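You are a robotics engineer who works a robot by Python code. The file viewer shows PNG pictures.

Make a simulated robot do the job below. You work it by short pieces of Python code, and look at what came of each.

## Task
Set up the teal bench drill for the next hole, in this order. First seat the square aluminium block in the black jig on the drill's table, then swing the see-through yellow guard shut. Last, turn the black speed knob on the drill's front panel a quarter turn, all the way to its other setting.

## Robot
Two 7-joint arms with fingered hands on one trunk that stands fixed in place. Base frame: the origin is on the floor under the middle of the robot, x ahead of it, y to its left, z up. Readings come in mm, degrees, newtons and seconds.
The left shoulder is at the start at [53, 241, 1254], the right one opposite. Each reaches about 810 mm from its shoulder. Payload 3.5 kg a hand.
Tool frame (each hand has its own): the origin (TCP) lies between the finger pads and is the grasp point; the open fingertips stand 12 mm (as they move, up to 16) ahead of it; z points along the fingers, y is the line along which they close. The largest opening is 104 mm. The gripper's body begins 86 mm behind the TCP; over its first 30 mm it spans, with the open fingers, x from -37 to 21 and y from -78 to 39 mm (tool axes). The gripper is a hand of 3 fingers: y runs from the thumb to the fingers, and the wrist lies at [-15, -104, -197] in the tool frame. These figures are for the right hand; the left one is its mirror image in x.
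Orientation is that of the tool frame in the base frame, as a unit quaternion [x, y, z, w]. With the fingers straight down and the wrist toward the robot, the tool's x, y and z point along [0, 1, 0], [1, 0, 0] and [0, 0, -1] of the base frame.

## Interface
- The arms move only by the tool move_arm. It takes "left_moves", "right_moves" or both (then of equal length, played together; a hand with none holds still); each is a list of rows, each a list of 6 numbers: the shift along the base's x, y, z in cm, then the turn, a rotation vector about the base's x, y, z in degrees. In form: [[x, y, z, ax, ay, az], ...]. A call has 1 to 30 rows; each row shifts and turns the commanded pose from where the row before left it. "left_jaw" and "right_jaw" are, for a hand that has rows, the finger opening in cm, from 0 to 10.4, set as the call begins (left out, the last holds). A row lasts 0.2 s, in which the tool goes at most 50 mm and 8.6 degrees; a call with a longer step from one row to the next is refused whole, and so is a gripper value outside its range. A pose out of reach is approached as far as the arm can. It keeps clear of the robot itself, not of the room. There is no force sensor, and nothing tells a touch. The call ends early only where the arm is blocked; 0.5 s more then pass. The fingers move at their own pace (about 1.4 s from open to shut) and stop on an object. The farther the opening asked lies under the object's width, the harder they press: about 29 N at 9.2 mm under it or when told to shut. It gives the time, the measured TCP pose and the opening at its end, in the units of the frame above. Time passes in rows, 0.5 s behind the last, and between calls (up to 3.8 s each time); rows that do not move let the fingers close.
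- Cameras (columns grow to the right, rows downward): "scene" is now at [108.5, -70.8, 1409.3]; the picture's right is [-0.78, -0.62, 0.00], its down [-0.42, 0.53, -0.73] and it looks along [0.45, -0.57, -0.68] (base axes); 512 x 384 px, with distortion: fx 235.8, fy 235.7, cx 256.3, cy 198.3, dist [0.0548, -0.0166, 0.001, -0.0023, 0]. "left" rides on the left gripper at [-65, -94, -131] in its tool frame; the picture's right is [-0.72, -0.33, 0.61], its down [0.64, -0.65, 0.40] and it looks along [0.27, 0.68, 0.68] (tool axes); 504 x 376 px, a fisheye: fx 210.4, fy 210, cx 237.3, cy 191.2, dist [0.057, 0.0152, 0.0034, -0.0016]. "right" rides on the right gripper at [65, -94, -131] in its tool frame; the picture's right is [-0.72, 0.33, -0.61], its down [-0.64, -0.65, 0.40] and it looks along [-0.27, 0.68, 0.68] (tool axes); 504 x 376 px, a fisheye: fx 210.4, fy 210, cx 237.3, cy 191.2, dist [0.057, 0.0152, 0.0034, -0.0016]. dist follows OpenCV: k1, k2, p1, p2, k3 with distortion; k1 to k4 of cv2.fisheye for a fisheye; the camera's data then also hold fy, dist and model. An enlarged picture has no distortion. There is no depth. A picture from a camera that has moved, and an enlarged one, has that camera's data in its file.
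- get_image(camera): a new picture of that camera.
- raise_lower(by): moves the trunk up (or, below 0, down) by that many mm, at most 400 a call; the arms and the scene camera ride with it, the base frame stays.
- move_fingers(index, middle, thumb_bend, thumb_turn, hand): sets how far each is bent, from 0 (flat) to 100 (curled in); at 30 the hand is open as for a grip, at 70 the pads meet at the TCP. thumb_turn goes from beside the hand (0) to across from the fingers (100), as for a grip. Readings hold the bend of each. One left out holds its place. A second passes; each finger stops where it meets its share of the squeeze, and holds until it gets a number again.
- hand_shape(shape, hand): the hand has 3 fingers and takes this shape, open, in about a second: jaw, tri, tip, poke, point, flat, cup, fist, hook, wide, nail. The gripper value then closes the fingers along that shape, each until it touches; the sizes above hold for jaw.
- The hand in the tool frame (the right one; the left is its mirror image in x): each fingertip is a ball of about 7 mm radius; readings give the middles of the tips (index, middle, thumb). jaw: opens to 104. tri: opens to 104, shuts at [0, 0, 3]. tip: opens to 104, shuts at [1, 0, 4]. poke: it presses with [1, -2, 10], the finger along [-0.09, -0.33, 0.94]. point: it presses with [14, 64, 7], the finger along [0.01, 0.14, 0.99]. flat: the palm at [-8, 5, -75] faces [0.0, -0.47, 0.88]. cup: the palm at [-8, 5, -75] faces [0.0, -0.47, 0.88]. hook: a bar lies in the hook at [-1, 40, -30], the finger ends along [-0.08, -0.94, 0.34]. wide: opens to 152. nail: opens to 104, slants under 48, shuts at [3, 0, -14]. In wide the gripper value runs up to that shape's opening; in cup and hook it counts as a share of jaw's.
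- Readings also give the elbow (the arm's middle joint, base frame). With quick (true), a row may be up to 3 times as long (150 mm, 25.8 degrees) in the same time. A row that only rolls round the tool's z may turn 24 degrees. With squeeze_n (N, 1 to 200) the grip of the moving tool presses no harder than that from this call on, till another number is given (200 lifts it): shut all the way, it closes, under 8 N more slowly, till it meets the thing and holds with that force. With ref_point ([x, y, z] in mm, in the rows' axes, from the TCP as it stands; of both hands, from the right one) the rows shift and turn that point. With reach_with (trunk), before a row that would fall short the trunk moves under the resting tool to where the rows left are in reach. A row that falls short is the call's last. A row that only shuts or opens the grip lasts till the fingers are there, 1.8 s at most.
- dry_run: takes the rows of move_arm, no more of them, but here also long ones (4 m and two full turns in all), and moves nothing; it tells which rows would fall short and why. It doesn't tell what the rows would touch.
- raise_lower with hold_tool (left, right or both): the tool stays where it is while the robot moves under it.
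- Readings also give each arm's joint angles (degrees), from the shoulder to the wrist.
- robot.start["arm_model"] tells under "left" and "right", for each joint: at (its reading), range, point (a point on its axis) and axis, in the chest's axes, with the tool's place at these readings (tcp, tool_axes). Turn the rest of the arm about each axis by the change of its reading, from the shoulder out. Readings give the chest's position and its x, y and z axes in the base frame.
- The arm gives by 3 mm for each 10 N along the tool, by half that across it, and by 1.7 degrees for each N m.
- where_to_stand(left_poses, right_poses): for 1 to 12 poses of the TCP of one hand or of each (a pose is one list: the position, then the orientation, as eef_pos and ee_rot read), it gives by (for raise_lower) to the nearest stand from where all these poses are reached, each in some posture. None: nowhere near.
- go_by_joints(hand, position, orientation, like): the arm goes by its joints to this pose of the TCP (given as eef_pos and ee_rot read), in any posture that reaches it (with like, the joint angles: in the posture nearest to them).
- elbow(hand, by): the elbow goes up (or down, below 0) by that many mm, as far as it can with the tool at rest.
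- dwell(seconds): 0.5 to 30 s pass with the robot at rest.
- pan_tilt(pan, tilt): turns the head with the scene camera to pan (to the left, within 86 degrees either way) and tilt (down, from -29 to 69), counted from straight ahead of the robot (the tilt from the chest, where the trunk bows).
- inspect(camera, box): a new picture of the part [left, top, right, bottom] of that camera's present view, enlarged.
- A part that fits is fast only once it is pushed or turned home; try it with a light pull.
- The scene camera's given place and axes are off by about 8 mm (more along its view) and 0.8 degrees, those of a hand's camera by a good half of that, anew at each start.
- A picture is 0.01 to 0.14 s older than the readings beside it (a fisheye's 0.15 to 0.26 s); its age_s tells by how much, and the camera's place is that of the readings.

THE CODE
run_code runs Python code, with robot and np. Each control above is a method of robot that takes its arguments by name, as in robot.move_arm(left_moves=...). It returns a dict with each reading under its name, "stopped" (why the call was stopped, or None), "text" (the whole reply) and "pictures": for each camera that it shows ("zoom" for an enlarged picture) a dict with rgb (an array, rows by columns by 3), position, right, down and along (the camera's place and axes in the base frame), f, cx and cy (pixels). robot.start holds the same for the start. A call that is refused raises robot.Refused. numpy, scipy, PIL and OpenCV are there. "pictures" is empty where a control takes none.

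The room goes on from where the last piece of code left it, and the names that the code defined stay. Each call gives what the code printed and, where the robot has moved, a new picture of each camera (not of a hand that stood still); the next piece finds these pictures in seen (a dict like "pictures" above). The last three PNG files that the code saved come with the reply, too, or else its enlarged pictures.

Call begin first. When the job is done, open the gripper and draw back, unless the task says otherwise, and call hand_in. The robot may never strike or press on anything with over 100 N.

Request:
begin()

```text
The code runs in /workdir/runs/start0.
time: 0.0
left_eef_pos: [464.8, -90.3, 1276.0]
left_ee_rot: [0.706, 0.708, 0.0, 0.0]
left_width: 103.5
left_shape: jaw
left_bend: [30.0, 30.0, 30.0, 97.0]
left_fingertips: [[-5.3, 58.5, 3.5], [11.0, 59.1, 4.3], [0.1, -59.2, 1.3]]
left_joint angles: [122.5, -4.2, -79.3, 76.3, -102.2, 98.6, -101.3]
left_elbow: [318.2, 191.4, 1396.5]
right_eef_pos: [359.1, -370.0, 1331.9]
right_ee_rot: [0.706, 0.708, 0.0, 0.001]
right_width: 103.6
right_shape: jaw
right_bend: [30.0, 30.0, 30.0, 97.0]
right_fingertips: [[5.9, 57.3, 3.6], [-11.2, 58.7, 3.4], [-0.1, -59.5, 2.0]]
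right_joint angles: [22.4, 117.0, 22.9, 112.7, 113.8, -81.2, 30.8]
right_elbow: [37.2, -506.1, 1401.5]
trunk travel left (down, up): [-350.0, 404.0]
chest position: [32.5, 0.9, 1255.3]
chest axes: [[0.9959, 0.0004, -0.0909], [-0.0004, 1.0, 0.0], [0.0909, 0.0, 0.9959]]
head pan, tilt: [-51.6, 43.1]
at 0 s; pictures: scene, right, left
```

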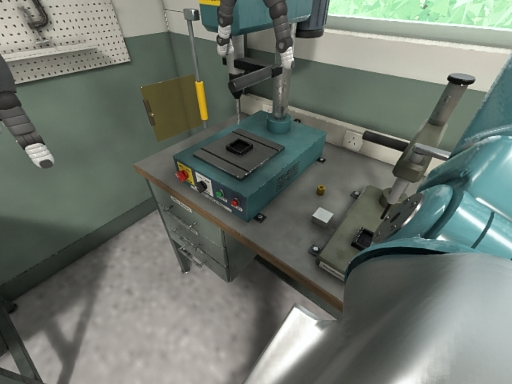

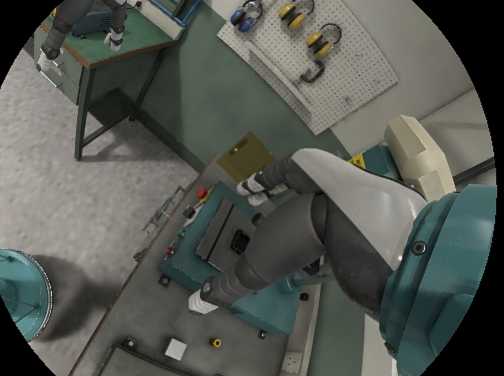

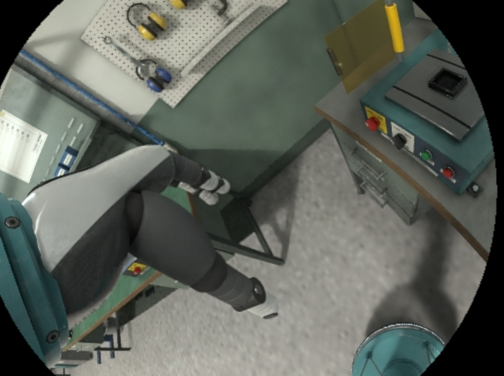

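```python
import json
print({k:v for k,v in robot.start.items() if k not in('pictures','text')})
for k,p in robot.start['pictures'].items():
    print(k,{a:b for a,b in p.items() if a!='rgb'})
r1=robot.inspect(camera='scene',box=[130,60,290,180])
r2=robot.inspect(camera='scene',box=[160,130,280,220])
r3=robot.inspect(camera='scene',box=[270,160,390,250])
print(r1['text'])
for k,p in r1['pictures'].items():
    print(k,p['rgb'].shape,{a:b for a,b in p.items() if a!='rgb'})
```

```text
{'stopped': None, 'time': 0.0, 'left_eef_pos': [464.8, -90.3, 1276.0], 'left_ee_rot': [0.706, 0.708, 0.0, 0.0], 'left_width': 103.5, 'left_shape': 'jaw', 'left_bend': [30.0, 30.0, 30.0, 97.0], 'left_fingertips': [[-5.3, 58.5, 3.5], [11.0, 59.1, 4.3], [0.1, -59.2, 1.3]], 'left_joint angles': [122.5, -4.2, -79.3, 76.3, -102.2, 98.6, -101.3], 'left_elbow': [318.2, 191.4, 1396.5], 'right_eef_pos': [359.1, -370.0, 1331.9], 'right_ee_rot': [0.706, 0.708, 0.0, 0.001], 'right_width': 103.6, 'right_shape': 'jaw', 'right_bend': [30.0, 30.0, 30.0, 97.0], 'right_fingertips': [[5.9, 57.3, 3.6], [-11.2, 58.7, 3.4], [-0.1, -59.5, 2.0]], 'right_joint angles': [22.4, 117.0, 22.9, 112.7, 113.8, -81.2, 30.8], 'right_elbow': [37.2, -506.1, 1401.5], 'trunk travel left (down, up)': [-350.0, 404.0], 'chest position': [32.5, 0.9, 1255.3], 'chest axes': [[0.9959, 0.0004, -0.0909], [-0.0004, 1.0, 0.0], [0.0909, 0.0, 0.9959]], 'head pan, tilt': [-51.6, 43.1], 'arm_model': {'left': {'at': [122.5, -4.16, -79.33, 76.31, -102.24, 98.59, -101.32], 'range': [[-66.0, 170.0], [-23.0, 147.0], [-147.0, 147.0], [2.0, 144.0], [-164.0, 164.0], [-115.0, 115.0], [-172.0, 172.0]], 'point': [[20.0, 173.5, 0.0], [20.0, 240.5, 0.0], [96.1, 234.0, 48.5], [269.1, 190.5, 165.0], [297.6, 108.7, 200.6], [306.0, -74.8, 246.3], [342.9, -74.8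, 205.6]], 'axis': [[0.0, -1.0, 0.0], [-0.5372, 0.0, 0.8434], [-0.8412, 0.0726, -0.5358], [0.5166, -0.1846, -0.8361], [-0.044, 0.9695, -0.2412], [0.7261, 0.1969, 0.6587], [-0.6718, -0.0003, 0.7407]], 'slides': [False, False, False, False, False, False, False], 'tcp': [427.9, -89.8, 59.4], 'tool_axes': [[-0.0006, 1.0, -0.0001], [0.9959, 0.0006, 0.0908], [0.0908, -0.0001, -0.9959]]}, 'right': {'at': [22.38, 116.97, 22.89, 112.71, 113.81, -81.24, 30.82], 'range': [[-66.0, 170.0], [-23.0, 147.0], [-147.0, 147.0], [2.0, 144.0], [-164.0, 164.0], [-115.0, 115.0], [-172.0, 172.0]], 'point': [[20.0, -173.5, 0.0], [20.0, -240.5, 0.0], [4.4, -321.2, 37.9], [-11.4, -504.3, 145.7], [57.1, -480.8, 205.1], [195.4, -384.8, 291.7], [232.4, -384.8, 250.9]], 'axis': [[0.0, -1.0, 0.0], [-0.9247, 0.0, -0.3808], [-0.1727, -0.8913, 0.4193], [-0.6724, 0.4177, 0.6111], [0.7307, 0.5068, 0.4574], [0.38, -0.8585, 0.3443], [0.6719, 0.0003, -0.7407]], 'slides': [False, False, False, False, False, False, False], 'tcp': [317.4, -369.7, 104.7], 'tool_axes': [[-0.0005, 1.0, -0.0001], [0.9959, 0.0006, 0.0908], [0.0908, 0.0, -0.9959]]}}}
scene {'position': array([ 108.5,  -70.8, 1409.3]), 'right': array([-0.7834, -0.6215,  0.    ]), 'down': array([-0.4243,  0.5348, -0.7307]), 'along': array([ 0.4541, -0.5724, -0.6827]), 'f': 235.8, 'cx': 256.3, 'cy': 198.3, 'fy': 235.7, 'dist': array([ 0.0548, -0.0166,  0.001 , -0.0023,  0.    ]), 'model': 'radial', 'age_s': 0.03}
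right {'position': array([ 263.6, -304.9, 1462.6]), 'right': array([ 0.3258, -0.7188,  0.6141]), 'down': array([-0.6512, -0.6416, -0.4054]), 'along': array([ 0.6854, -0.2678, -0.6771]), 'f': 210.4, 'cx': 237.3, 'cy': 191.2, 'fy': 210.0, 'dist': array([ 0.057 ,  0.0152,  0.0034, -0.0016]), 'model': 'fisheye', 'age_s': 0.242}
left {'position': array([ 370.3, -155.2, 1407.1]), 'right': array([-0.3252, -0.7189, -0.6143]), 'down': array([-0.6534,  0.6404, -0.4037]), 'along': array([ 0.6837,  0.2701, -0.678 ]), 'f': 210.4, 'cx': 237.3, 'cy': 191.2, 'fy': 210.0, 'dist': array([ 0.057 ,  0.0152,  0.0034, -0.0016]), 'model': 'fisheye', 'age_s': 0.178}
3.25 times; it has an f, cx and cy of its own
zoom (384, 512, 3) {'position': array([ 108.5,  -70.8, 1409.3]), 'right': array([-0.7834, -0.6215,  0.    ]), 'down': array([-0.4243,  0.5348, -0.7307]), 'along': array([ 0.4541, -0.5724, -0.6827]), 'f': 765.2, 'cx': 402.7, 'cy': 442.4, 'age_s': 0.03}
at 0 s; pictures: 002_zoom.png, 003_zoom.png, 004_zoom.png
```

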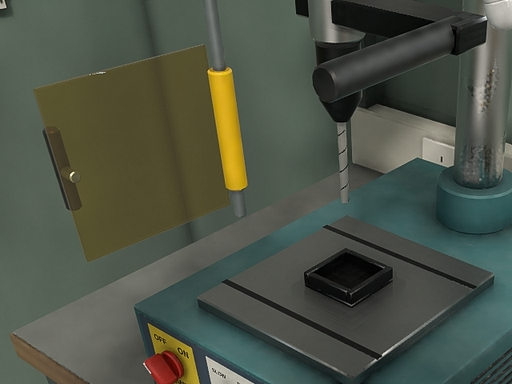

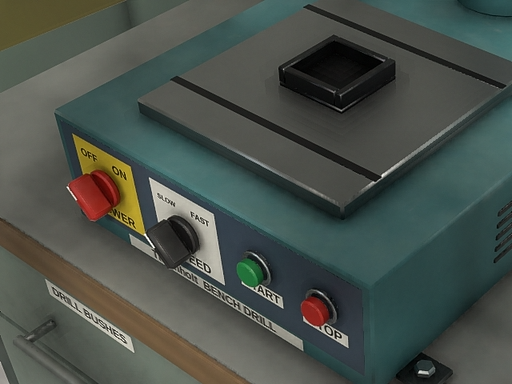

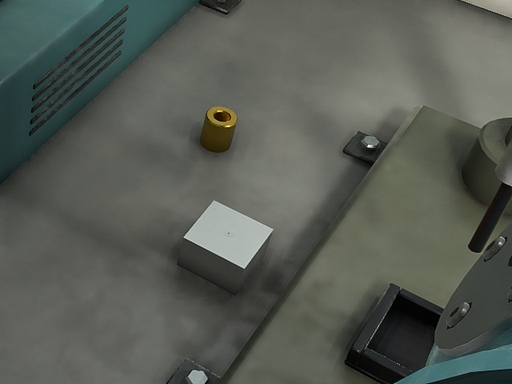

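```python
import cv2
from PIL import Image, ImageDraw
from scipy.spatial.transform import Rotation as R
from scipy.optimize import least_squares
np.set_printoptions(precision=2,suppress=True,linewidth=150)
def camR(p):
    M=np.array([p['right'],p['down'],p['along']],float)
    U,_,V=np.linalg.svd(M); return U@V
def Kof(p): return np.array([[p['f'],0,p['cx']],[0,p.get('fy',p['f']),p['cy']],[0,0,1.]])
def ray(p,u,v):
    K=Kof(p); pt=np.array([[[u,v]]],float)
    m=p.get('model')
    if m=='fisheye':
        x=(u-p['cx'])/p['f']; y=(v-p['cy'])/p['fy']; rd=np.hypot(x,y); k=p['dist']; th=rd
        for i in range(20):
            f=th*(1+k[0]*th**2+k[1]*th**4+k[2]*th**6+k[3]*th**8)-rd
            d=1+3*k[0]*th**2+5*k[1]*th**4+7*k[2]*th**6+9*k[3]*th**8
            th-=f/d
        d=np.array([np.sin(th)*x/max(rd,1e-9),np.sin(th)*y/max(rd,1e-9),np.cos(th)])
    elif m=='radial':
        q=cv2.undistortPoints(pt,K,np.array(p['dist']))[0,0]; d=np.array([q[0],q[1],1.])
    else:
        d=np.array([(u-p['cx'])/p['f'],(v-p['cy'])/p['f'],1.])
    d=camR(p).T@d
    return np.array(p['position'],float),d/np.linalg.norm(d)
def proj(p,P):
    c=camR(p)@(np.array(P,float)-p['position']); m=p.get('model')
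    if m=='fisheye':
        r=np.hypot(c[0],c[1]); th=np.arctan2(r,c[2]); k=p['dist']
        rd=th*(1+k[0]*th**2+k[1]*th**4+k[2]*th**6+k[3]*th**8)
        return np.array([p['cx']+p['f']*rd*c[0]/max(r,1e-9),p['cy']+p['fy']*rd*c[1]/max(r,1e-9)])
    elif m=='radial':
        q,_=cv2.projectPoints(c[None],np.zeros(3),np.zeros(3),Kof(p),np.array(p['dist'])); return q[0,0]
    return np.array([p['cx']+p['f']*c[0]/c[2],p['cy']+p['f']*c[1]/c[2]])
def tri(*obs):
    A=np.zeros((3,3));b=np.zeros(3);rs=[]
    for p,u,v in obs:
        o,d=ray(p,u,v); M=np.eye(3)-np.outer(d,d); A+=M;b+=M@o; rs.append((o,M))
    X=np.linalg.solve(A,b)
    return X,np.array([np.linalg.norm(M@(X-o)) for o,M in rs])
def onz(p,u,v,z):
    o,d=ray(p,u,v); return o+d*(z-o[2])/d[2]
def zoom(cam,box):
    return robot.inspect(camera=cam,box=[int(b) for b in box])['pictures']['zoom']
def save(p,name,s=2,grid=True,pts=None,step=50):
    im=Image.fromarray(p['rgb']); w,h=im.size
    im=im.resize((w*s,h*s),Image.BICUBIC); d=ImageDraw.Draw(im)
    if grid:
        for x in range(0,w,step):
            d.line([( (x+.5)*s,0),((x+.5)*s,8)],fill=(255,255,0)); d.text(((x+.5)*s+2,8),str(x),fill=(255,255,0))
            for y in range(step,h,step):
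                d.point([((x+.5)*s,(y+.5)*s),((x+.5)*s+1,(y+.5)*s),((x+.5)*s,(y+.5)*s+1),((x+.5)*s+1,(y+.5)*s+1)],fill=(255,0,255))
        for y in range(0,h,step):
            d.line([(0,(y+.5)*s),(8,(y+.5)*s)],fill=(255,255,0)); d.text((10,(y+.5)*s),str(y),fill=(255,255,0))
    if pts is not None:
        for P in pts:
            q=(proj(p,P)+.5)*s; d.ellipse([q[0]-2,q[1]-2,q[0]+2,q[1]+2],fill=(255,0,0))
    im.save(name)
S0=robot.start['pictures']
zs1=r1['pictures']['zoom'];zs2=r2['pictures']['zoom'];zs3=r3['pictures']['zoom']
zr1=zoom('right',[130,290,250,376])
zr2=zoom('right',[150,170,290,290])
zl1=zoom('left',[340,50,500,200])
save(zr1,'a.png');save(zr2,'b.png');save(zl1,'c.png')
```

```text
at 0 s; pictures: a.png, b.png, c.png
```

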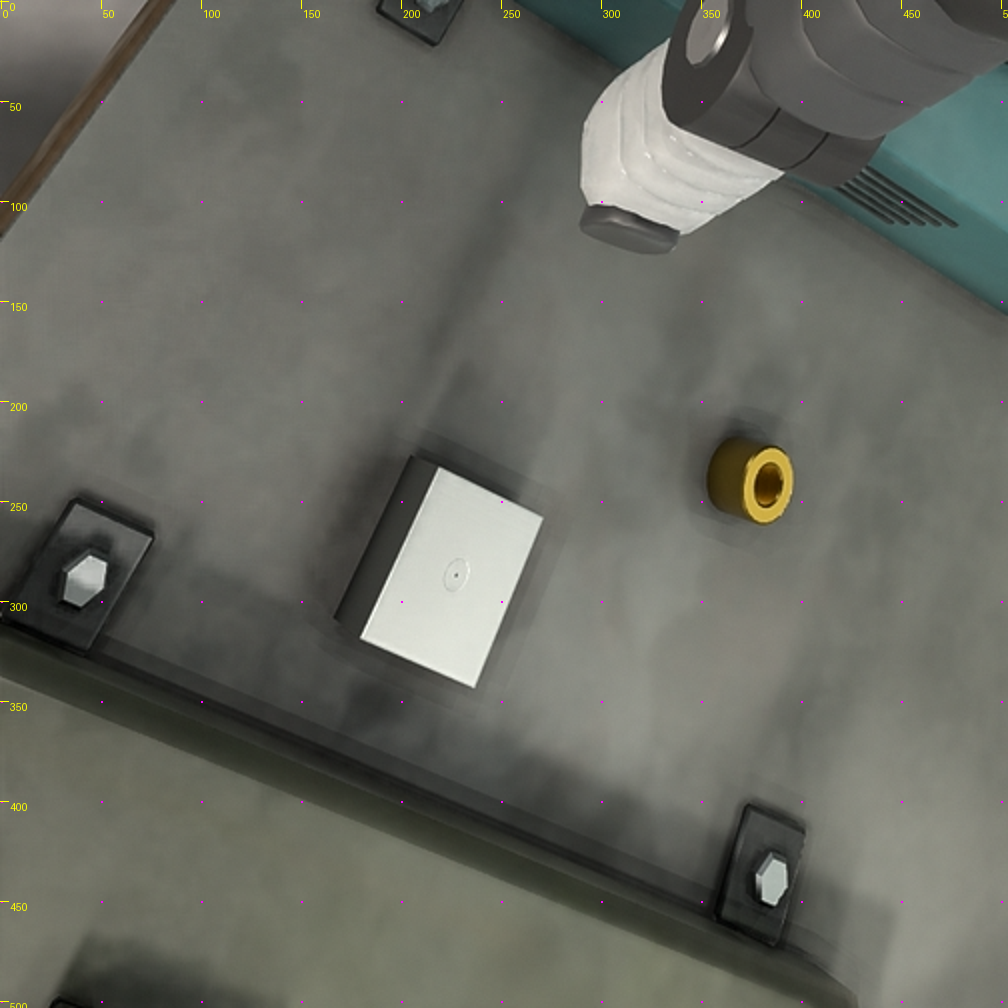

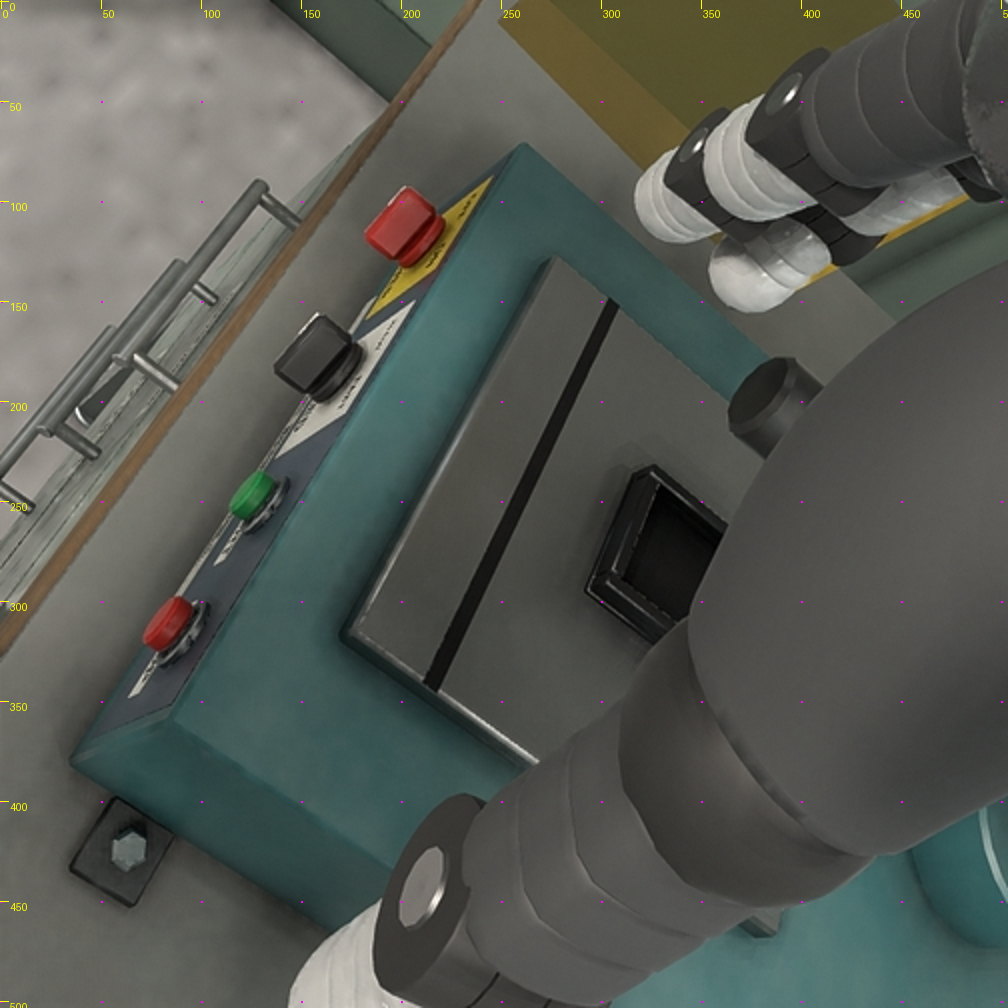

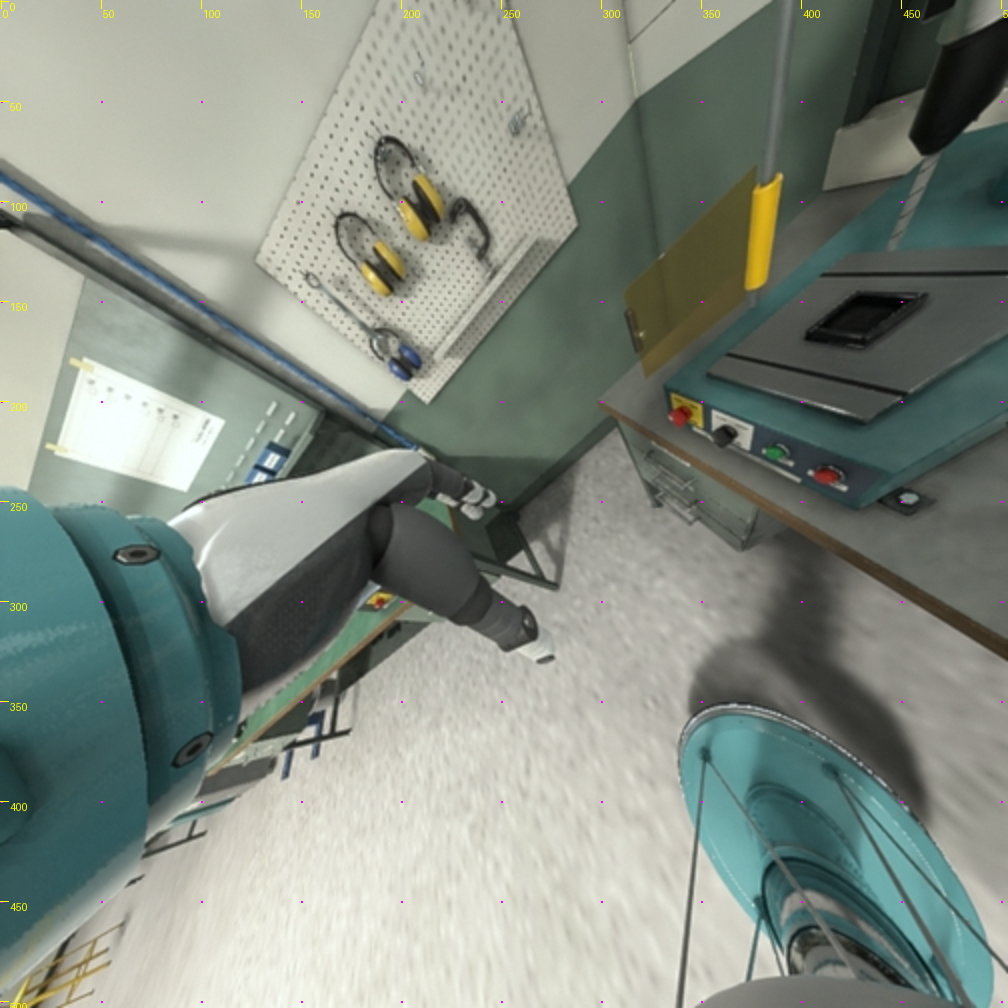

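```python
for n,o in dict(
 blkc=[(zs3,229,233),(zr1,228,287)],
 b1=[(zs3,215,201),(zr1,270.5,259)],
 b2=[(zs3,273,230),(zr1,237,343)],
 b3=[(zs3,244,267),(zr1,180,318)],
 b4=[(zs3,184,237),(zr1,219,233.5)],
 b3low=[(zs3,237,294),(zr1,167,309)],
 b4low=[(zs3,178,263),(zr1,206,228)],
 bush=[(zs3,222,116),(zr1,383,242)],
 tFL=[(zs2,139,102),(zr2,276,129),(zl1,353,186)],
 tFR=[(zs2,344,207),(zr2,175,316),(zl1,433,209)],
 bFL=[(zs2,55,111),(zr2,262,71),(zl1,332,193)],
 bFR=[(zs2,367,290),(zr2,86,359)],
 green=[(zs2,250,271),(zr2,125,247),(zl1,386,226)],
 red=[(zs2,314,310),(zr2,83,311),(zl1,412,238)],
 jigFL=[(zs2,279,67),(zr2,326,232)],
 jigFR=[(zs2,339,95),(zr2,301,287)],
 guardBot=[(zs1,87,262),(zl1,322,188)],
 guardTop=[(zs1,34,88),(zl1,311,149)],
 hingeBot=[(zs1,236,188),(zl1,377,143)],
 hingeTop=[(zs1,220,70),(zl1,384,90)],
 bit=[(zs1,345,203),(zl1,446,125)],
 ).items():
    print(n,*tri(*o))
r=robot.pan_tilt(pan=-40,tilt=20)
z=zoom('scene',[150,40,400,240]); save(z,'a.png'); zs4=z
```

```text
blkc [ 252.73 -578.31  886.97] [1.09 1.09]
b1 [ 275.75 -601.29  886.49] [0.82 0.82]
b2 [ 229.9  -602.93  884.73] [1.44 1.44]
b3 [ 229.49 -553.99  889.03] [1.27 1.27]
b4 [ 275.45 -553.96  888.12] [1.02 1.02]
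b3low [ 228.94 -554.79  860.03] [1.16 1.16]
b4low [ 275.47 -554.62  859.97] [1.08 1.08]
bush [ 316.12 -690.9   886.92] [0.67 0.67]
tFL [ 706.3  -472.22  970.28] [5.27 4.77 6.36]
tFR [ 489.77 -473.29  970.19] [4.16 4.13 4.88]
bFL [ 759.42 -429.18  961.73] [5.37 2.45 5.77]
bFR [ 426.86 -429.92  962.39] [0.93 0.93]
green [ 537.17 -420.18  919.5 ] [5.37 4.74 6.45]
red [ 471.65 -418.98  921.03] [4.25 3.67 5.11]
jigFL [ 615.8  -547.7  1003.14] [0.62 0.62]
jigFR [ 553.63 -545.89 1003.32] [1.51 1.51]
guardBot [ 748.03 -387.68 1037.08] [4.96 4.96]
guardTop [ 727.53 -376.63 1200.44] [7.27 7.27]
hingeBot [ 709.64 -550.55 1062.78] [2.96 2.96]
hingeTop [ 722.02 -565.86 1172.35] [0.3 0.3]
bit [ 606.91 -604.09 1058.11] [1.47 1.47]
at 1 s; pictures: scene, a.png
```

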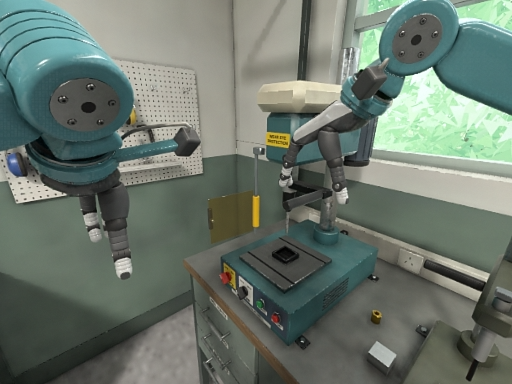

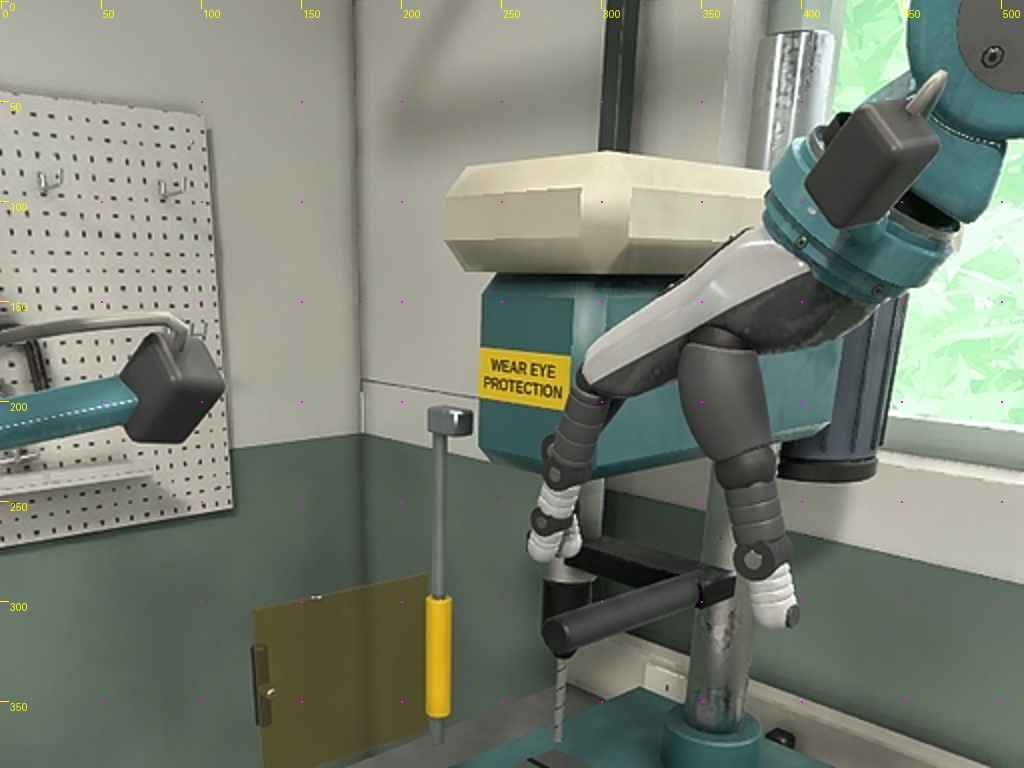

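```python
print('lever tip',*tri((zs1,325,83),(zr2,378,200)))
print(robot.start['pictures']['scene']['position'],seen['scene']['position'])
ST={k:v for k,v in r.items() if k not in('pictures','text')}
def upd(r):
    global ST
    ST.update({k:v for k,v in r.items() if k not in('pictures','text')})
    if r.get('stopped'): print('STOPPED',r['stopped'])
    return r
def pose(h='right'):
    return np.array(ST[h+'_eef_pos'],float),R.from_quat(ST[h+'_ee_rot'])
def ori(zd,yd):
    z=np.array(zd,float);z/=np.linalg.norm(z);y=np.array(yd,float);y-=z*(y@z);y/=np.linalg.norm(y)
    return R.from_matrix(np.array([np.cross(y,z),y,z]).T)
def rows_to(p0,R0,p1,R1,smm=40,sdeg=7):
    d=np.array(p1,float)-p0; rv=(R1*R0.inv()).as_rotvec(degrees=True)
    n=int(max(1,np.ceil(np.linalg.norm(d)/smm),np.ceil(np.linalg.norm(rv)/sdeg)))
    return [[*map(float,d/10/n),*map(float,rv/n)] for i in range(n)]
def path(wps,h='right',smm=40,sdeg=7):
    p,Q=pose(h);rows=[]
    for w in wps:
        p1=np.array(w[0],float);Q1=w[1] if w[1] is not None else Q
        rows+=rows_to(p,Q,p1,Q1,smm,sdeg);p,Q=p1,Q1
    return rows
def go(p,Q=None,h='right',smm=40,sdeg=7,jaw=None,**kw):
    return gow([(p,Q)],h,smm,sdeg,jaw,**kw)
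def gow(wps,h='right',smm=40,sdeg=7,jaw=None,**kw):
    rows=path(wps,h,smm,sdeg)
    for i in range(0,len(rows),30):
        a={h+'_moves':rows[i:i+30]}
        if jaw is not None: a[h+'_jaw']=jaw
        r=upd(robot.move_arm(**a,**kw))
        if r.get('stopped'): break
    show(h); return r
def show(h='right'):
    p,Q=pose(h);M=Q.as_matrix()
    print(h,p,'y',M[:,1],'z',M[:,2],'w',ST[h+'_width'],'J',ST[h+'_joint angles'],'elb',ST[h+'_elbow'])
def dry(wps,h='right'):
    p,Q=pose(h);rows=[]
    for w in wps:
        p1=np.array(w[0],float);Q1=w[1] if w[1] is not None else Q
        rows+=rows_to(p,Q,p1,Q1,150,25);p,Q=p1,Q1
    r=robot.dry_run(**{h+'_moves':rows}); print(r['text']); return r
def tilt_front(t):  # fingers toward -y, t deg below horizontal, thumb at -x
    t=np.radians(t); return ori([0,-np.cos(t),-np.sin(t)],[1,0,0])
for t in (30,45,60):
    Q=tilt_front(t)
    print(t,robot.where_to_stand(right_poses=[[252,-578,878,*Q.as_quat()],[590,-580,1000,*Q.as_quat()],[590,-450,1030,*Q.as_quat()]])['text'])
dry([([330,-380,1150],tilt_front(45))])
```

```text
lever tip [ 464.04 -438.99 1244.98] [0.53 0.53]
[ 108.5  -70.8 1409.3] [ 131.1  -66.2 1448.7]
30 by: -100.0
45 by: -100.0
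60 by: -200.0
right hand would fall short: row 2 (row 2: joint 4 at its end (1 is at the shoulder); short by 65.0 mm and 15.0 degrees; the last pose is in reach with the trunk moved by -150.0 mm; with reach_with the robot looks for a place from which the rows are in reach)
right fingertips at the last pose, as now bent (base frame): [[387.0, -377.0, 1143.0], [388.0, -390.0, 1154.0], [270.0, -381.0, 1148.0]]
at 1 s; pictures: scene
```

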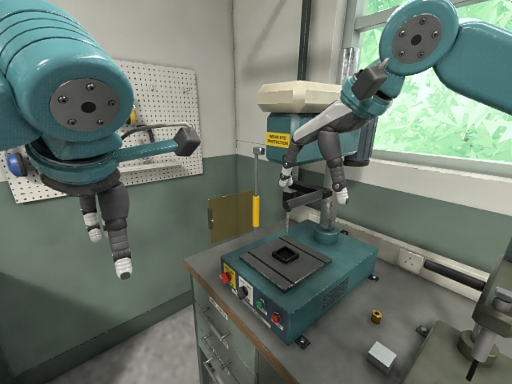

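```python
p,Q0=pose()
Q1=R.from_euler('z',-55,degrees=True)*Q0
dry([([330,-380,1340],Q1)])
r=go([330,-380,1340],Q1)
V1=r['pictures']['right']; save(V1,'a.png')
r=upd(robot.pan_tilt(pan=-75,tilt=30))
```

```text
every row is in reach
right fingertips at the last pose, as now bent (base frame): [[367.0, -424.0, 1336.0], [354.0, -434.0, 1335.0], [295.0, -331.0, 1337.0]]
right [ 330.9 -379.2 1340.7] y [ 0.57 -0.82  0.  ] z [ 0.  0. -1.] w 103.6 J [19.2, 135.4, 23.1, 116.2, 110.4, -95.9, 85.2] elb [22.6, -445.8, 1475.9]
Traceback (most recent call last):
  File "code5", line 6, in <module>
    V1=r['pictures']['right']; save(V1,'a.png')
       ~~~~~~~~~~~~~^^^^^^^^^
KeyError: 'right'
at 3 s; pictures: scene, right
```

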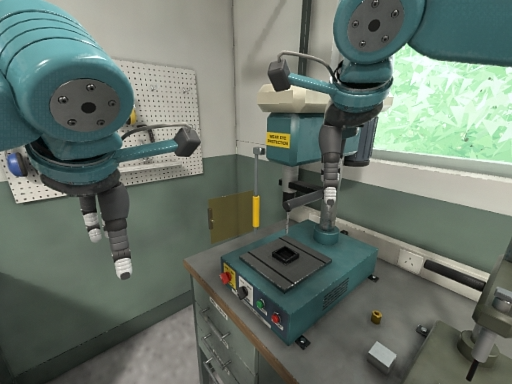

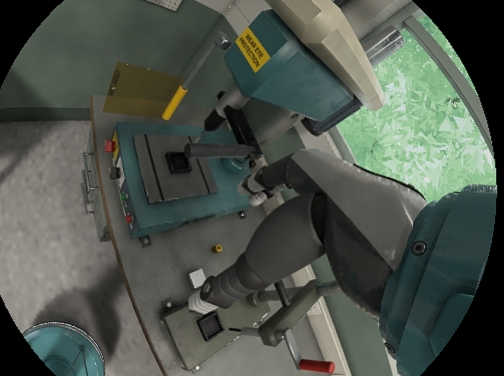

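```python
V1=seen['right']
za=zoom('right',[100,110,240,240]); zb=zoom('right',[90,20,250,160]); zc=zoom('right',[160,230,340,370])
save(za,'a.png');save(zb,'b.png');save(zc,'c.png')
for z in (za,zb,zc): print({a:b for a,b in z.items() if a!='rgb'})
print({a:b for a,b in V1.items() if a!='rgb'})
```

```text
{'position': array([ 329.7, -266. , 1472.2]), 'right': array([-0.41, -0.68,  0.61]), 'down': array([-0.9 ,  0.17, -0.4 ]), 'along': array([ 0.17, -0.71, -0.68]), 'f': 640.2, 'cx': 495.1, 'cy': 313.0, 'age_s': 0.257}
{'position': array([ 329.7, -266. , 1472.2]), 'right': array([-0.41, -0.68,  0.61]), 'down': array([-0.9 ,  0.17, -0.4 ]), 'along': array([ 0.17, -0.71, -0.68]), 'f': 462.5, 'cx': 469.6, 'cy': 559.9, 'age_s': 0.257}
{'position': array([ 329.7, -266. , 1472.2]), 'right': array([-0.41, -0.68,  0.61]), 'down': array([-0.9 ,  0.17, -0.4 ]), 'along': array([ 0.17, -0.71, -0.68]), 'f': 442.5, 'cx': 211.8, 'cy': -44.1, 'age_s': 0.257}
{'position': array([ 329.7, -266. , 1472.2]), 'right': array([-0.41, -0.68,  0.61]), 'down': array([-0.9 ,  0.17, -0.4 ]), 'along': array([ 0.17, -0.71, -0.68]), 'f': 210.4, 'cx': 237.3, 'cy': 191.2, 'fy': 210.0, 'dist': array([ 0.06,  0.02,  0.  , -0.  ]), 'model': 'fisheye', 'age_s': 0.257}
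at 3 s; pictures: a.png, b.png, c.png
```

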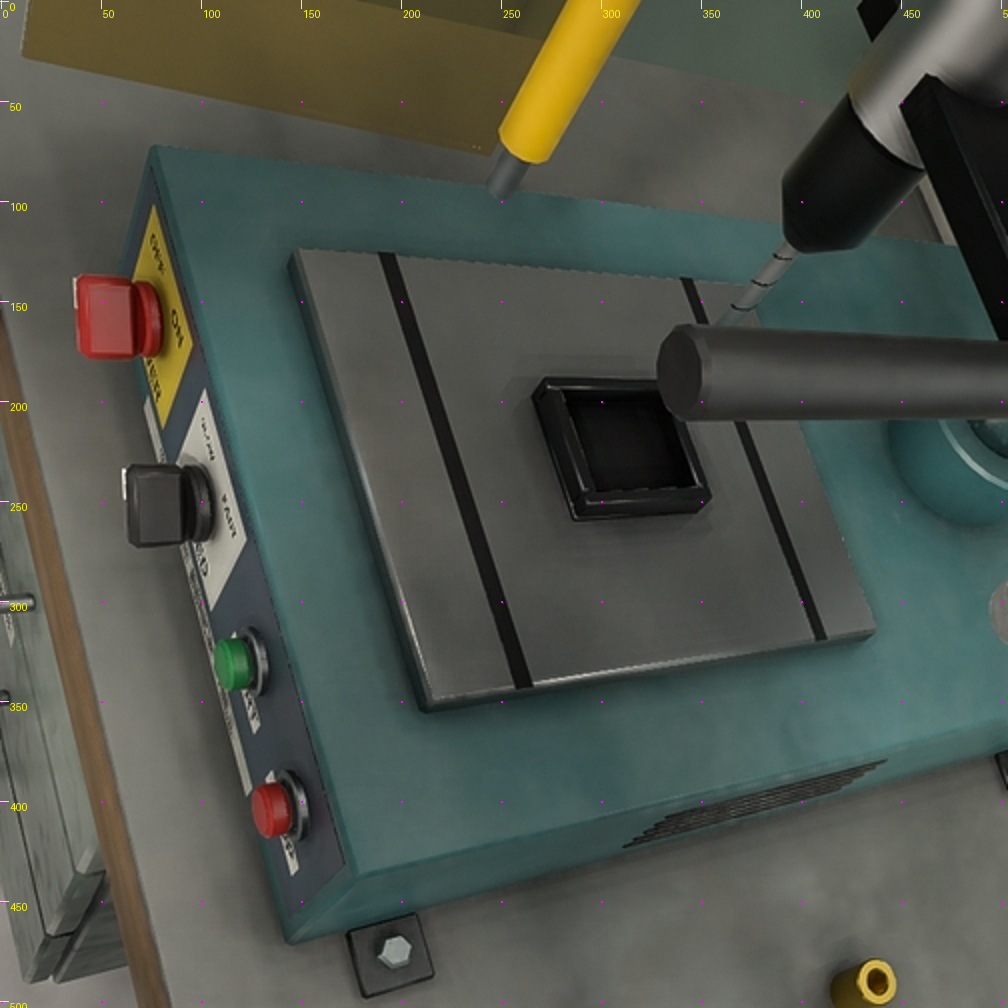

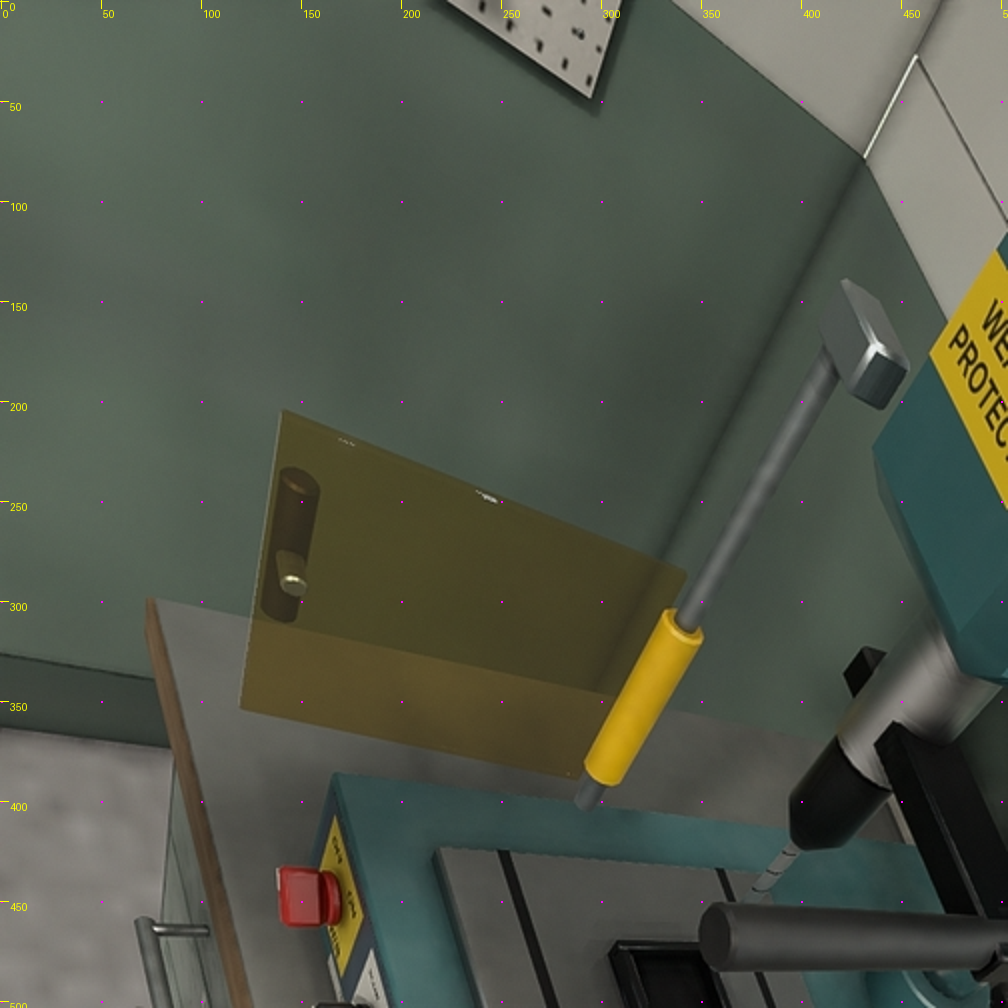

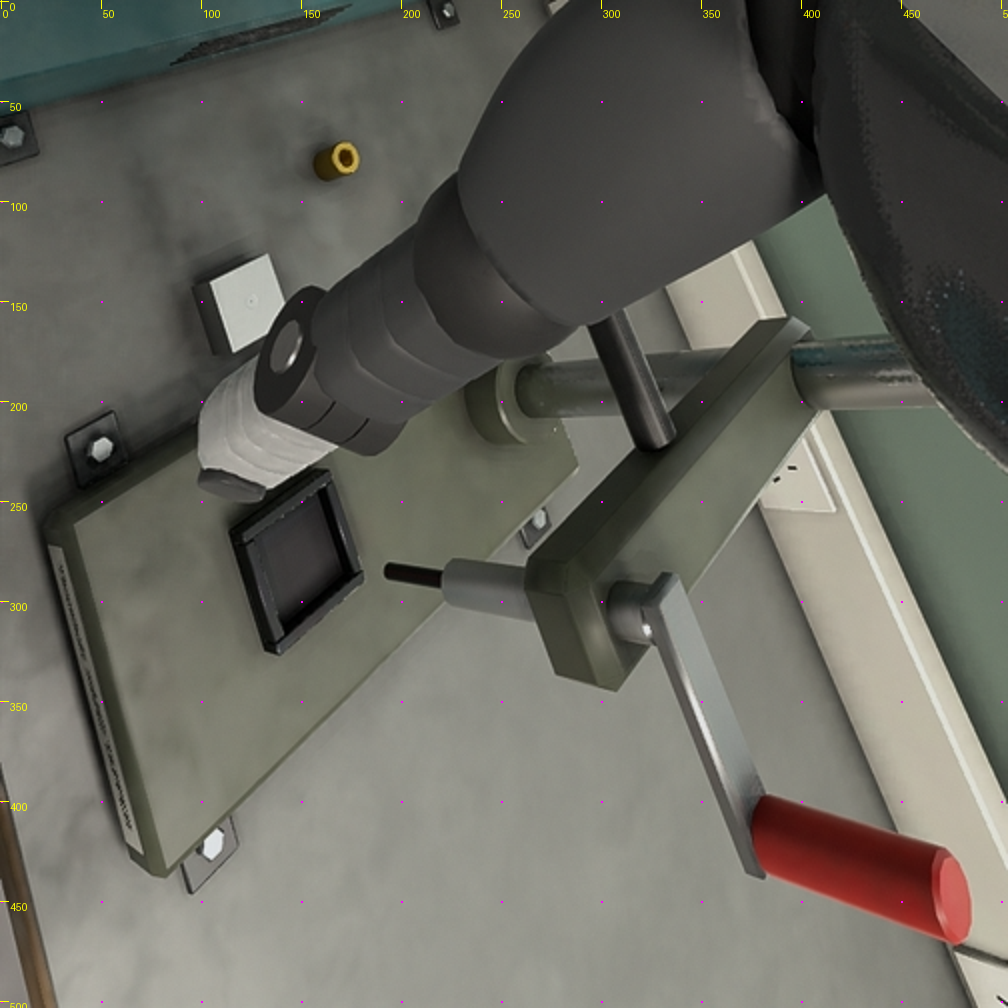

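```python
r=upd(robot.pan_tilt(pan=-78,tilt=30))
zd=zoom('scene',[130,100,400,330]); save(zd,'a.png')
for n,o in dict(
 tFL=[(zs2,139,102),(zr2,276,129),(za,149,124)],
 tFR=[(zs2,344,207),(zr2,175,316),(za,214,348)],
 tBR=[(zs1,494,276),(za,437,315)],
 bFL=[(zs2,55,111),(zr2,262,71),(za,76,73)],
 bFR=[(zs2,367,290),(zr2,86,359),(za,178,437)],
 jigFL=[(zs2,279,67),(zr2,326,232),(za,272,189)],
 jigFR=[(zs2,339,95),(zr2,301,287),(za,291,251)],
 jigBR=[(zs2,395,62),(za,355,248)],
 guardBot=[(zs1,87,262),(zb,120,353),(zl1,322,188)],
 guardTop=[(zs1,34,88),(zb,141,204),(zl1,311,149)],
 guardTop2=[(zs1,204,45),(zb,342,285)],
 hingeBot=[(zs1,240,215),(zb,292,401)],
 hingeTop=[(zs1,220,70),(zb,341,311)],
 stud=[(zs1,75,177),(zb,146,292)],
 lever=[(zs1,325,83),(zb,357,467),(zr2,378,200)],
 blk=[(zs3,229,233),(zr1,228,287),(zc,125,150)],
 ).items():
    print(n,*tri(*o))
```

```text
tFL [ 690.22 -472.68  982.06] [ 4.72  6.68 11.29]
tFR [ 480.94 -469.13  980.75] [0.45 1.95 2.3 ]
tBR [ 464.92 -681.8   995.05] [6.17 6.17]
bFL [ 748.11 -434.02  970.01] [ 4.94  7.24 12.06]
bFR [ 425.27 -429.57  964.22] [1.91 0.41 1.78]
jigFL [ 609.71 -548.31 1008.01] [4.69 4.53 8.88]
jigFR [ 547.55 -544.82 1008.77] [3.29 4.63 7.  ]
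jigBR [ 543.95 -611.86 1006.13] [6.12 6.12]
guardBot [ 736.4  -386.25 1040.44] [ 3.46 10.76  9.93]
guardTop [ 742.66 -389.19 1190.65] [ 6.84  8.42 10.12]
guardTop2 [ 689.9 -535.3 1206.9] [6.57 6.57]
hingeBot [ 678.85 -538.15 1050.85] [7.57 7.57]
hingeTop [ 678.12 -538.75 1187.95] [6.3 6.3]
stud [ 719.35 -396.6  1126.65] [4.83 4.83]
lever [ 465.76 -441.23 1244.34] [0.48 1.94 1.75]
blk [ 248.99 -565.78  901.28] [1.78 6.59 5.87]
at 5 s; pictures: scene, a.png
```

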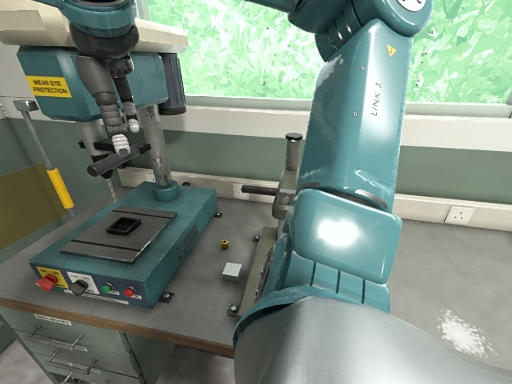

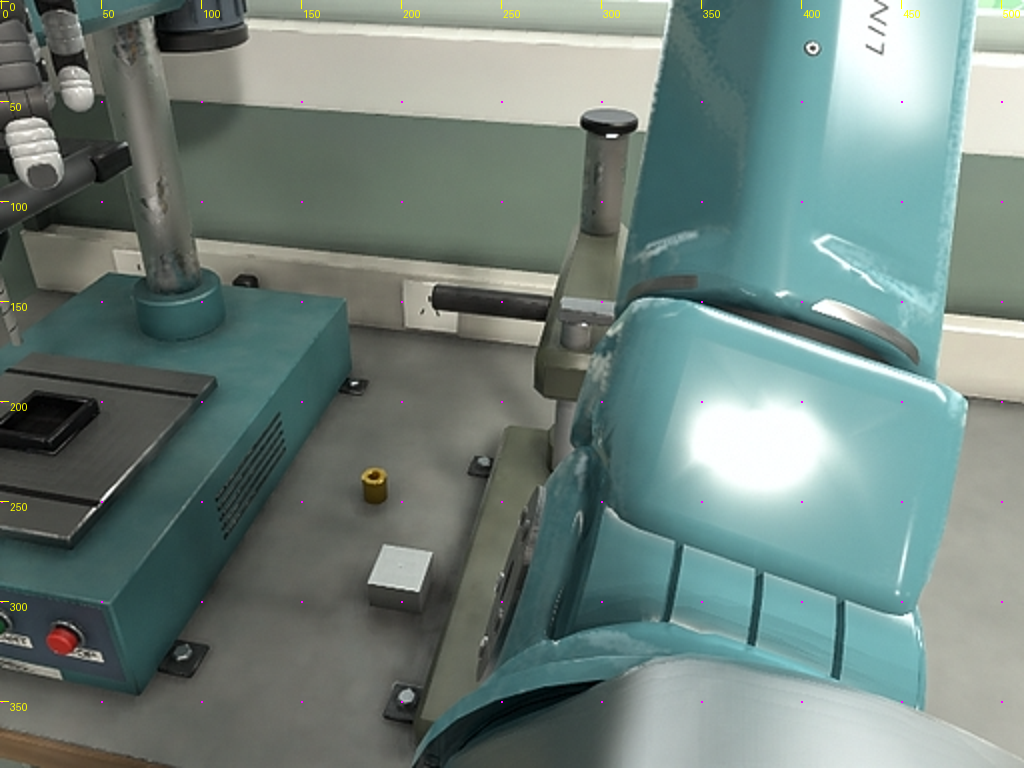

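```python
AM=robot.start['arm_model']
def fk(q,h='right',chest=None):
    m=AM[h]; T=np.eye(4); pts=[];axs=[]
    for i in range(7):
        a=np.array(m['axis'][i]);a=a/np.linalg.norm(a);p=np.array(m['point'][i])
        pts.append(T[:3,:3]@p+T[:3,3]);axs.append(T[:3,:3]@a)
        Ri=R.from_rotvec(a*np.radians(q[i]-m['at'][i])).as_matrix()
        Ti=np.eye(4);Ti[:3,:3]=Ri;Ti[:3,3]=p-Ri@p;T=T@Ti
    tcp=T[:3,:3]@np.array(m['tcp'])+T[:3,3]; Rt=T[:3,:3]@np.array(m['tool_axes']).T
    C=np.array(ST['chest axes']).T; c=np.array(ST['chest position'] if chest is None else chest)
    return np.array([C@p+c for p in pts]),np.array([C@a for a in axs]),C@tcp+c,C@Rt
pts,axs,tcp,Rt=fk(ST['right_joint angles']);print(pts,tcp,Rt,pose()[0],pose()[1].as_matrix())
def grip_ori(yaw,t):
    # yaw: heading of fingers (deg about z), t: tilt below horizontal; camera on top, thumb on the left
    a=np.radians(yaw);t=np.radians(t)
    return ori([np.cos(a)*np.cos(t),np.sin(a)*np.cos(t),-np.sin(t)],[np.sin(a),-np.cos(a),0])
dry([([300,-450,1230],grip_ori(0,90))])
for t in (30,40):
    print(t,robot.where_to_stand(right_poses=[[252,-575,885,*grip_ori(-90,t).as_quat()],[580,-578,1000,*grip_ori(0,t).as_quat()]])['text'])
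```

```text
[[  52.42 -172.6  1253.58]
 [  52.42 -239.6  1253.58]
 [  36.74 -303.2  1316.05]
 [  23.82 -443.43 1475.94]
 [ 102.6  -407.99 1512.16]
 [ 257.21 -301.8  1537.86]
 [ 276.21 -328.94 1493.86]] [ 329.49 -378.68 1340.5 ] [[ 0.82  0.57  0.  ]
 [ 0.57 -0.82  0.  ]
 [ 0.   -0.   -1.  ]] [ 328.9 -379.2 1341.1] [[ 0.82  0.57 -0.  ]
 [ 0.57 -0.82  0.  ]
 [ 0.   -0.   -1.  ]]
every row is in reach
right fingertips at the last pose, as now bent (base frame): [[307.0, -508.0, 1225.0], [290.0, -509.0, 1224.0], [301.0, -391.0, 1226.0]]
30 by: 0.0
40 by: 0.0
at 5 s; pictures: scene
```

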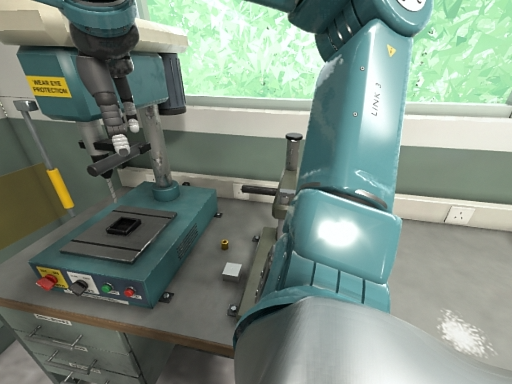

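```python
def overxy(p,u,v,xy):
    o,d=ray(p,u,v); t=((np.array(xy[:2])-o[:2])@d[:2])/(d[:2]@d[:2]); return o+t*d
j=onz(zc,148,280,905);print('tapper jig',j)
print('base corners',onz(zc,36,261,895),onz(zc,83,432,895),onz(zc,289,234,895))
hub=overxy(zc,330,300,j);print('hub',hub)
rb=onz(zc,380,415,hub[2]);print('red base',rb, 'top',overxy(zc,475,447,rb))
print('head',overxy(zc,295,305,j))
print('side handle tip',*tri((zd,217,148),(V1,275,279)))
print('col',onz(zc,255,198,900), overxy(zd,304,60,onz(zc,255,198,900)))
```

```text
tapper jig [ 100.73 -527.    905.  ]
base corners [ 191.18 -422.21  895.  ] [  26.83 -413.71  895.  ] [   4.91 -771.14  895.  ]
hub [ 106.94 -532.2  1181.63]
red base [  22.62 -531.87 1181.63] top [  22.87 -532.15 1252.5 ]
head [ 101.55 -527.72 1144.35]
side handle tip [ 207.77 -572.39 1174.11] [0.9 0.9]
col [  83.99 -732.41  900.  ] [ 106.37 -731.23 1259.55]
at 5 s; pictures: none, as the robot has not moved
```

```python
RNG=np.array(AM['right']['range'])
def ik(p,Q,q0,h='right',elb=None,chest=None,wq=0.02):
    rg=np.array(AM[h]['range'])
    def f(q):
        pts,axs,tcp,Rt=fk(q,h,chest)
        e=[*(tcp-p),*(R.from_matrix(Rt@Q.as_matrix().T).as_rotvec(degrees=True)*3),*((q-np.array(q0))*wq)]
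        if elb is not None: e+=list((pts[3]-elb)*0.02)
        return np.array(e)
    s=least_squares(f,np.clip(q0,rg[:,0]+1,rg[:,1]-1),bounds=(rg[:,0],rg[:,1]))
    return s.x,np.linalg.norm(s.fun[:6])
def sols(p,Q,h='right',chest=None,n=40):
    rg=np.array(AM[h]['range']);out=[];rs=np.random.RandomState(0)
    for i in range(n):
        q,e=ik(np.array(p,float),Q,rs.uniform(rg[:,0],rg[:,1]),h,chest=chest,wq=0.002)
        if e<1.5:
            pts=fk(q,h,chest)[0]
            if all(np.abs(q-o[0]).max()>20 for o in out): out.append((q,pts[3],pts[5]))
    for q,e,w in sorted(out,key=lambda o:o[1][2]): print(np.round(q),'elb',np.round(e),'wr',np.round(w))
print('pick');sols([252,-575,885],grip_ori(-90,35))
print('seat');sols([580,-578,1000],grip_ori(0,35))
```

```text
pick
[  11.    5.   27.   94.  -63. -109.  154.] elb [ 108. -278.  958.] wr [ 357. -405.  986.]
[  8.  11.  21.  94. 124. 115. -23.] elb [  96. -305.  961.] wr [ 357. -405.  986.]
[ 28. -15.  54.  94.  92.  83. -33.] elb [ 181. -186.  985.] wr [ 357. -405.  986.]
[ 35. -19.  65.  94. -96. -74. 147.] elb [ 209. -167. 1005.] wr [ 357. -405.  986.]
[ 43. -21.  75.  94.  76.  66. -31.] elb [ 236. -156. 1027.] wr [ 357. -405.  986.]
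[ 80. -15. 125.  94.  20.  36.   2.] elb [ 335. -185. 1158.] wr [ 357. -405.  986.]
[  55.   67.  -92.   94.   56. -115. -124.] elb [ 162. -506. 1160.] wr [ 357. -405.  986.]
[  60.   67.  -98.   94. -122.  113.   57.] elb [ 169. -506. 1167.] wr [ 357. -405.  986.]
[ 91.  -4. 142.  94. -18.  36.  30.] elb [ 352. -235. 1209.] wr [ 357. -405.  986.]
[  94.   -0.  147.   94.  152.  -38. -142.] elb [ 353. -253. 1221.] wr [ 357. -405.  986.]
[  94.   56. -147.   94.   78.  -95. -115.] elb [ 232. -482. 1224.] wr [ 357. -405.  986.]
[  94.   56. -147.   94. -102.   95.   65.] elb [ 232. -482. 1224.] wr [ 357. -405.  986.]
seat
[ 35.   6.  40.  89. -13. -53.  64.] elb [ 219. -292. 1006.] wr [ 410. -473. 1101.]
[ 23.  27.  18.  89.  -6. -57.  94.] elb [ 161. -383. 1010.] wr [ 410. -473. 1101.]
[  56.   -9.   69.   89.  164.   46. -152.] elb [ 293. -221. 1070.] wr [ 410. -473. 1101.]
[ 68. -11.  85.  89. -15. -42.  10.] elb [ 322. -208. 1119.] wr [ 410. -473. 1101.]
[ 82. -10. 102.  89. -12. -39. -12.] elb [ 344. -212. 1178.] wr [ 410. -473. 1101.]
[ 56.  73. -69.  89.  10. -55. 160.] elb [ 148. -520. 1188.] wr [ 410. -473. 1101.]
[ 72.  74. -90.  89.  12. -54. 166.] elb [ 156. -521. 1209.] wr [ 410. -473. 1101.]
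[ 113.   65. -147.   89.   14.  -50. -172.] elb [ 193. -507. 1274.] wr [ 409. -473. 1100.]
[114.  12. 147.  89.   6. -36. -84.] elb [ 337. -319. 1322.] wr [ 410. -473. 1101.]
at 5 s; pictures: none, as the robot has not moved
```

```python
print('green bench leg',onz(S0['right'],78,157,0), 'wall/floor',onz(S0['scene'],100,243,0))
r=upd(robot.pan_tilt(pan=20,tilt=35))
dry([([420,260,1250],None)],h='left')
```

```text
green bench leg [919.23 338.45   0.  ] wall/floor [1628.35 -195.37    0.  ]
every row is in reach
left fingertips at the last pose, as now bent (base frame): [[477.0, 255.0, 1247.0], [478.0, 272.0, 1246.0], [360.0, 261.0, 1248.0]]
at 7 s; pictures: scene
```

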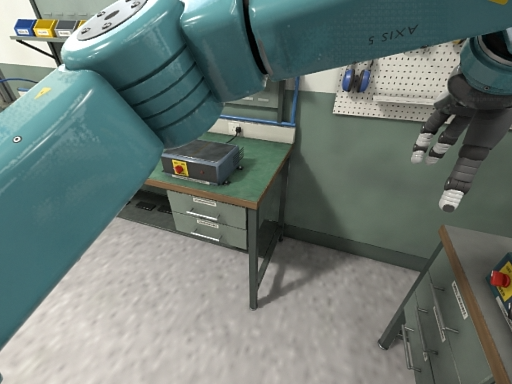

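```python
r=go([450,330,1230],None,h='left')
r=upd(robot.pan_tilt(pan=-40,tilt=25))
p,Q=pose()
dry([([340,-290,1340],Q),([480,-200,1300],grip_ori(45,70)),([600,-220,1230],grip_ori(15,35))])
```

```text
left [ 449.3  330.1 1229.5] y [1. 0. 0.] z [ 0. -0. -1.] w 103.5 J [114.8, 71.7, -76.8, 116.2, -96.3, 89.3, -136.1] elb [162.0, 517.7, 1303.0]
every row is in reach
right fingertips at the last pose, as now bent (base frame): [[621.0, -274.0, 1232.0], [613.0, -278.0, 1217.0], [587.0, -163.0, 1227.0]]
at 11 s; pictures: scene, left
```

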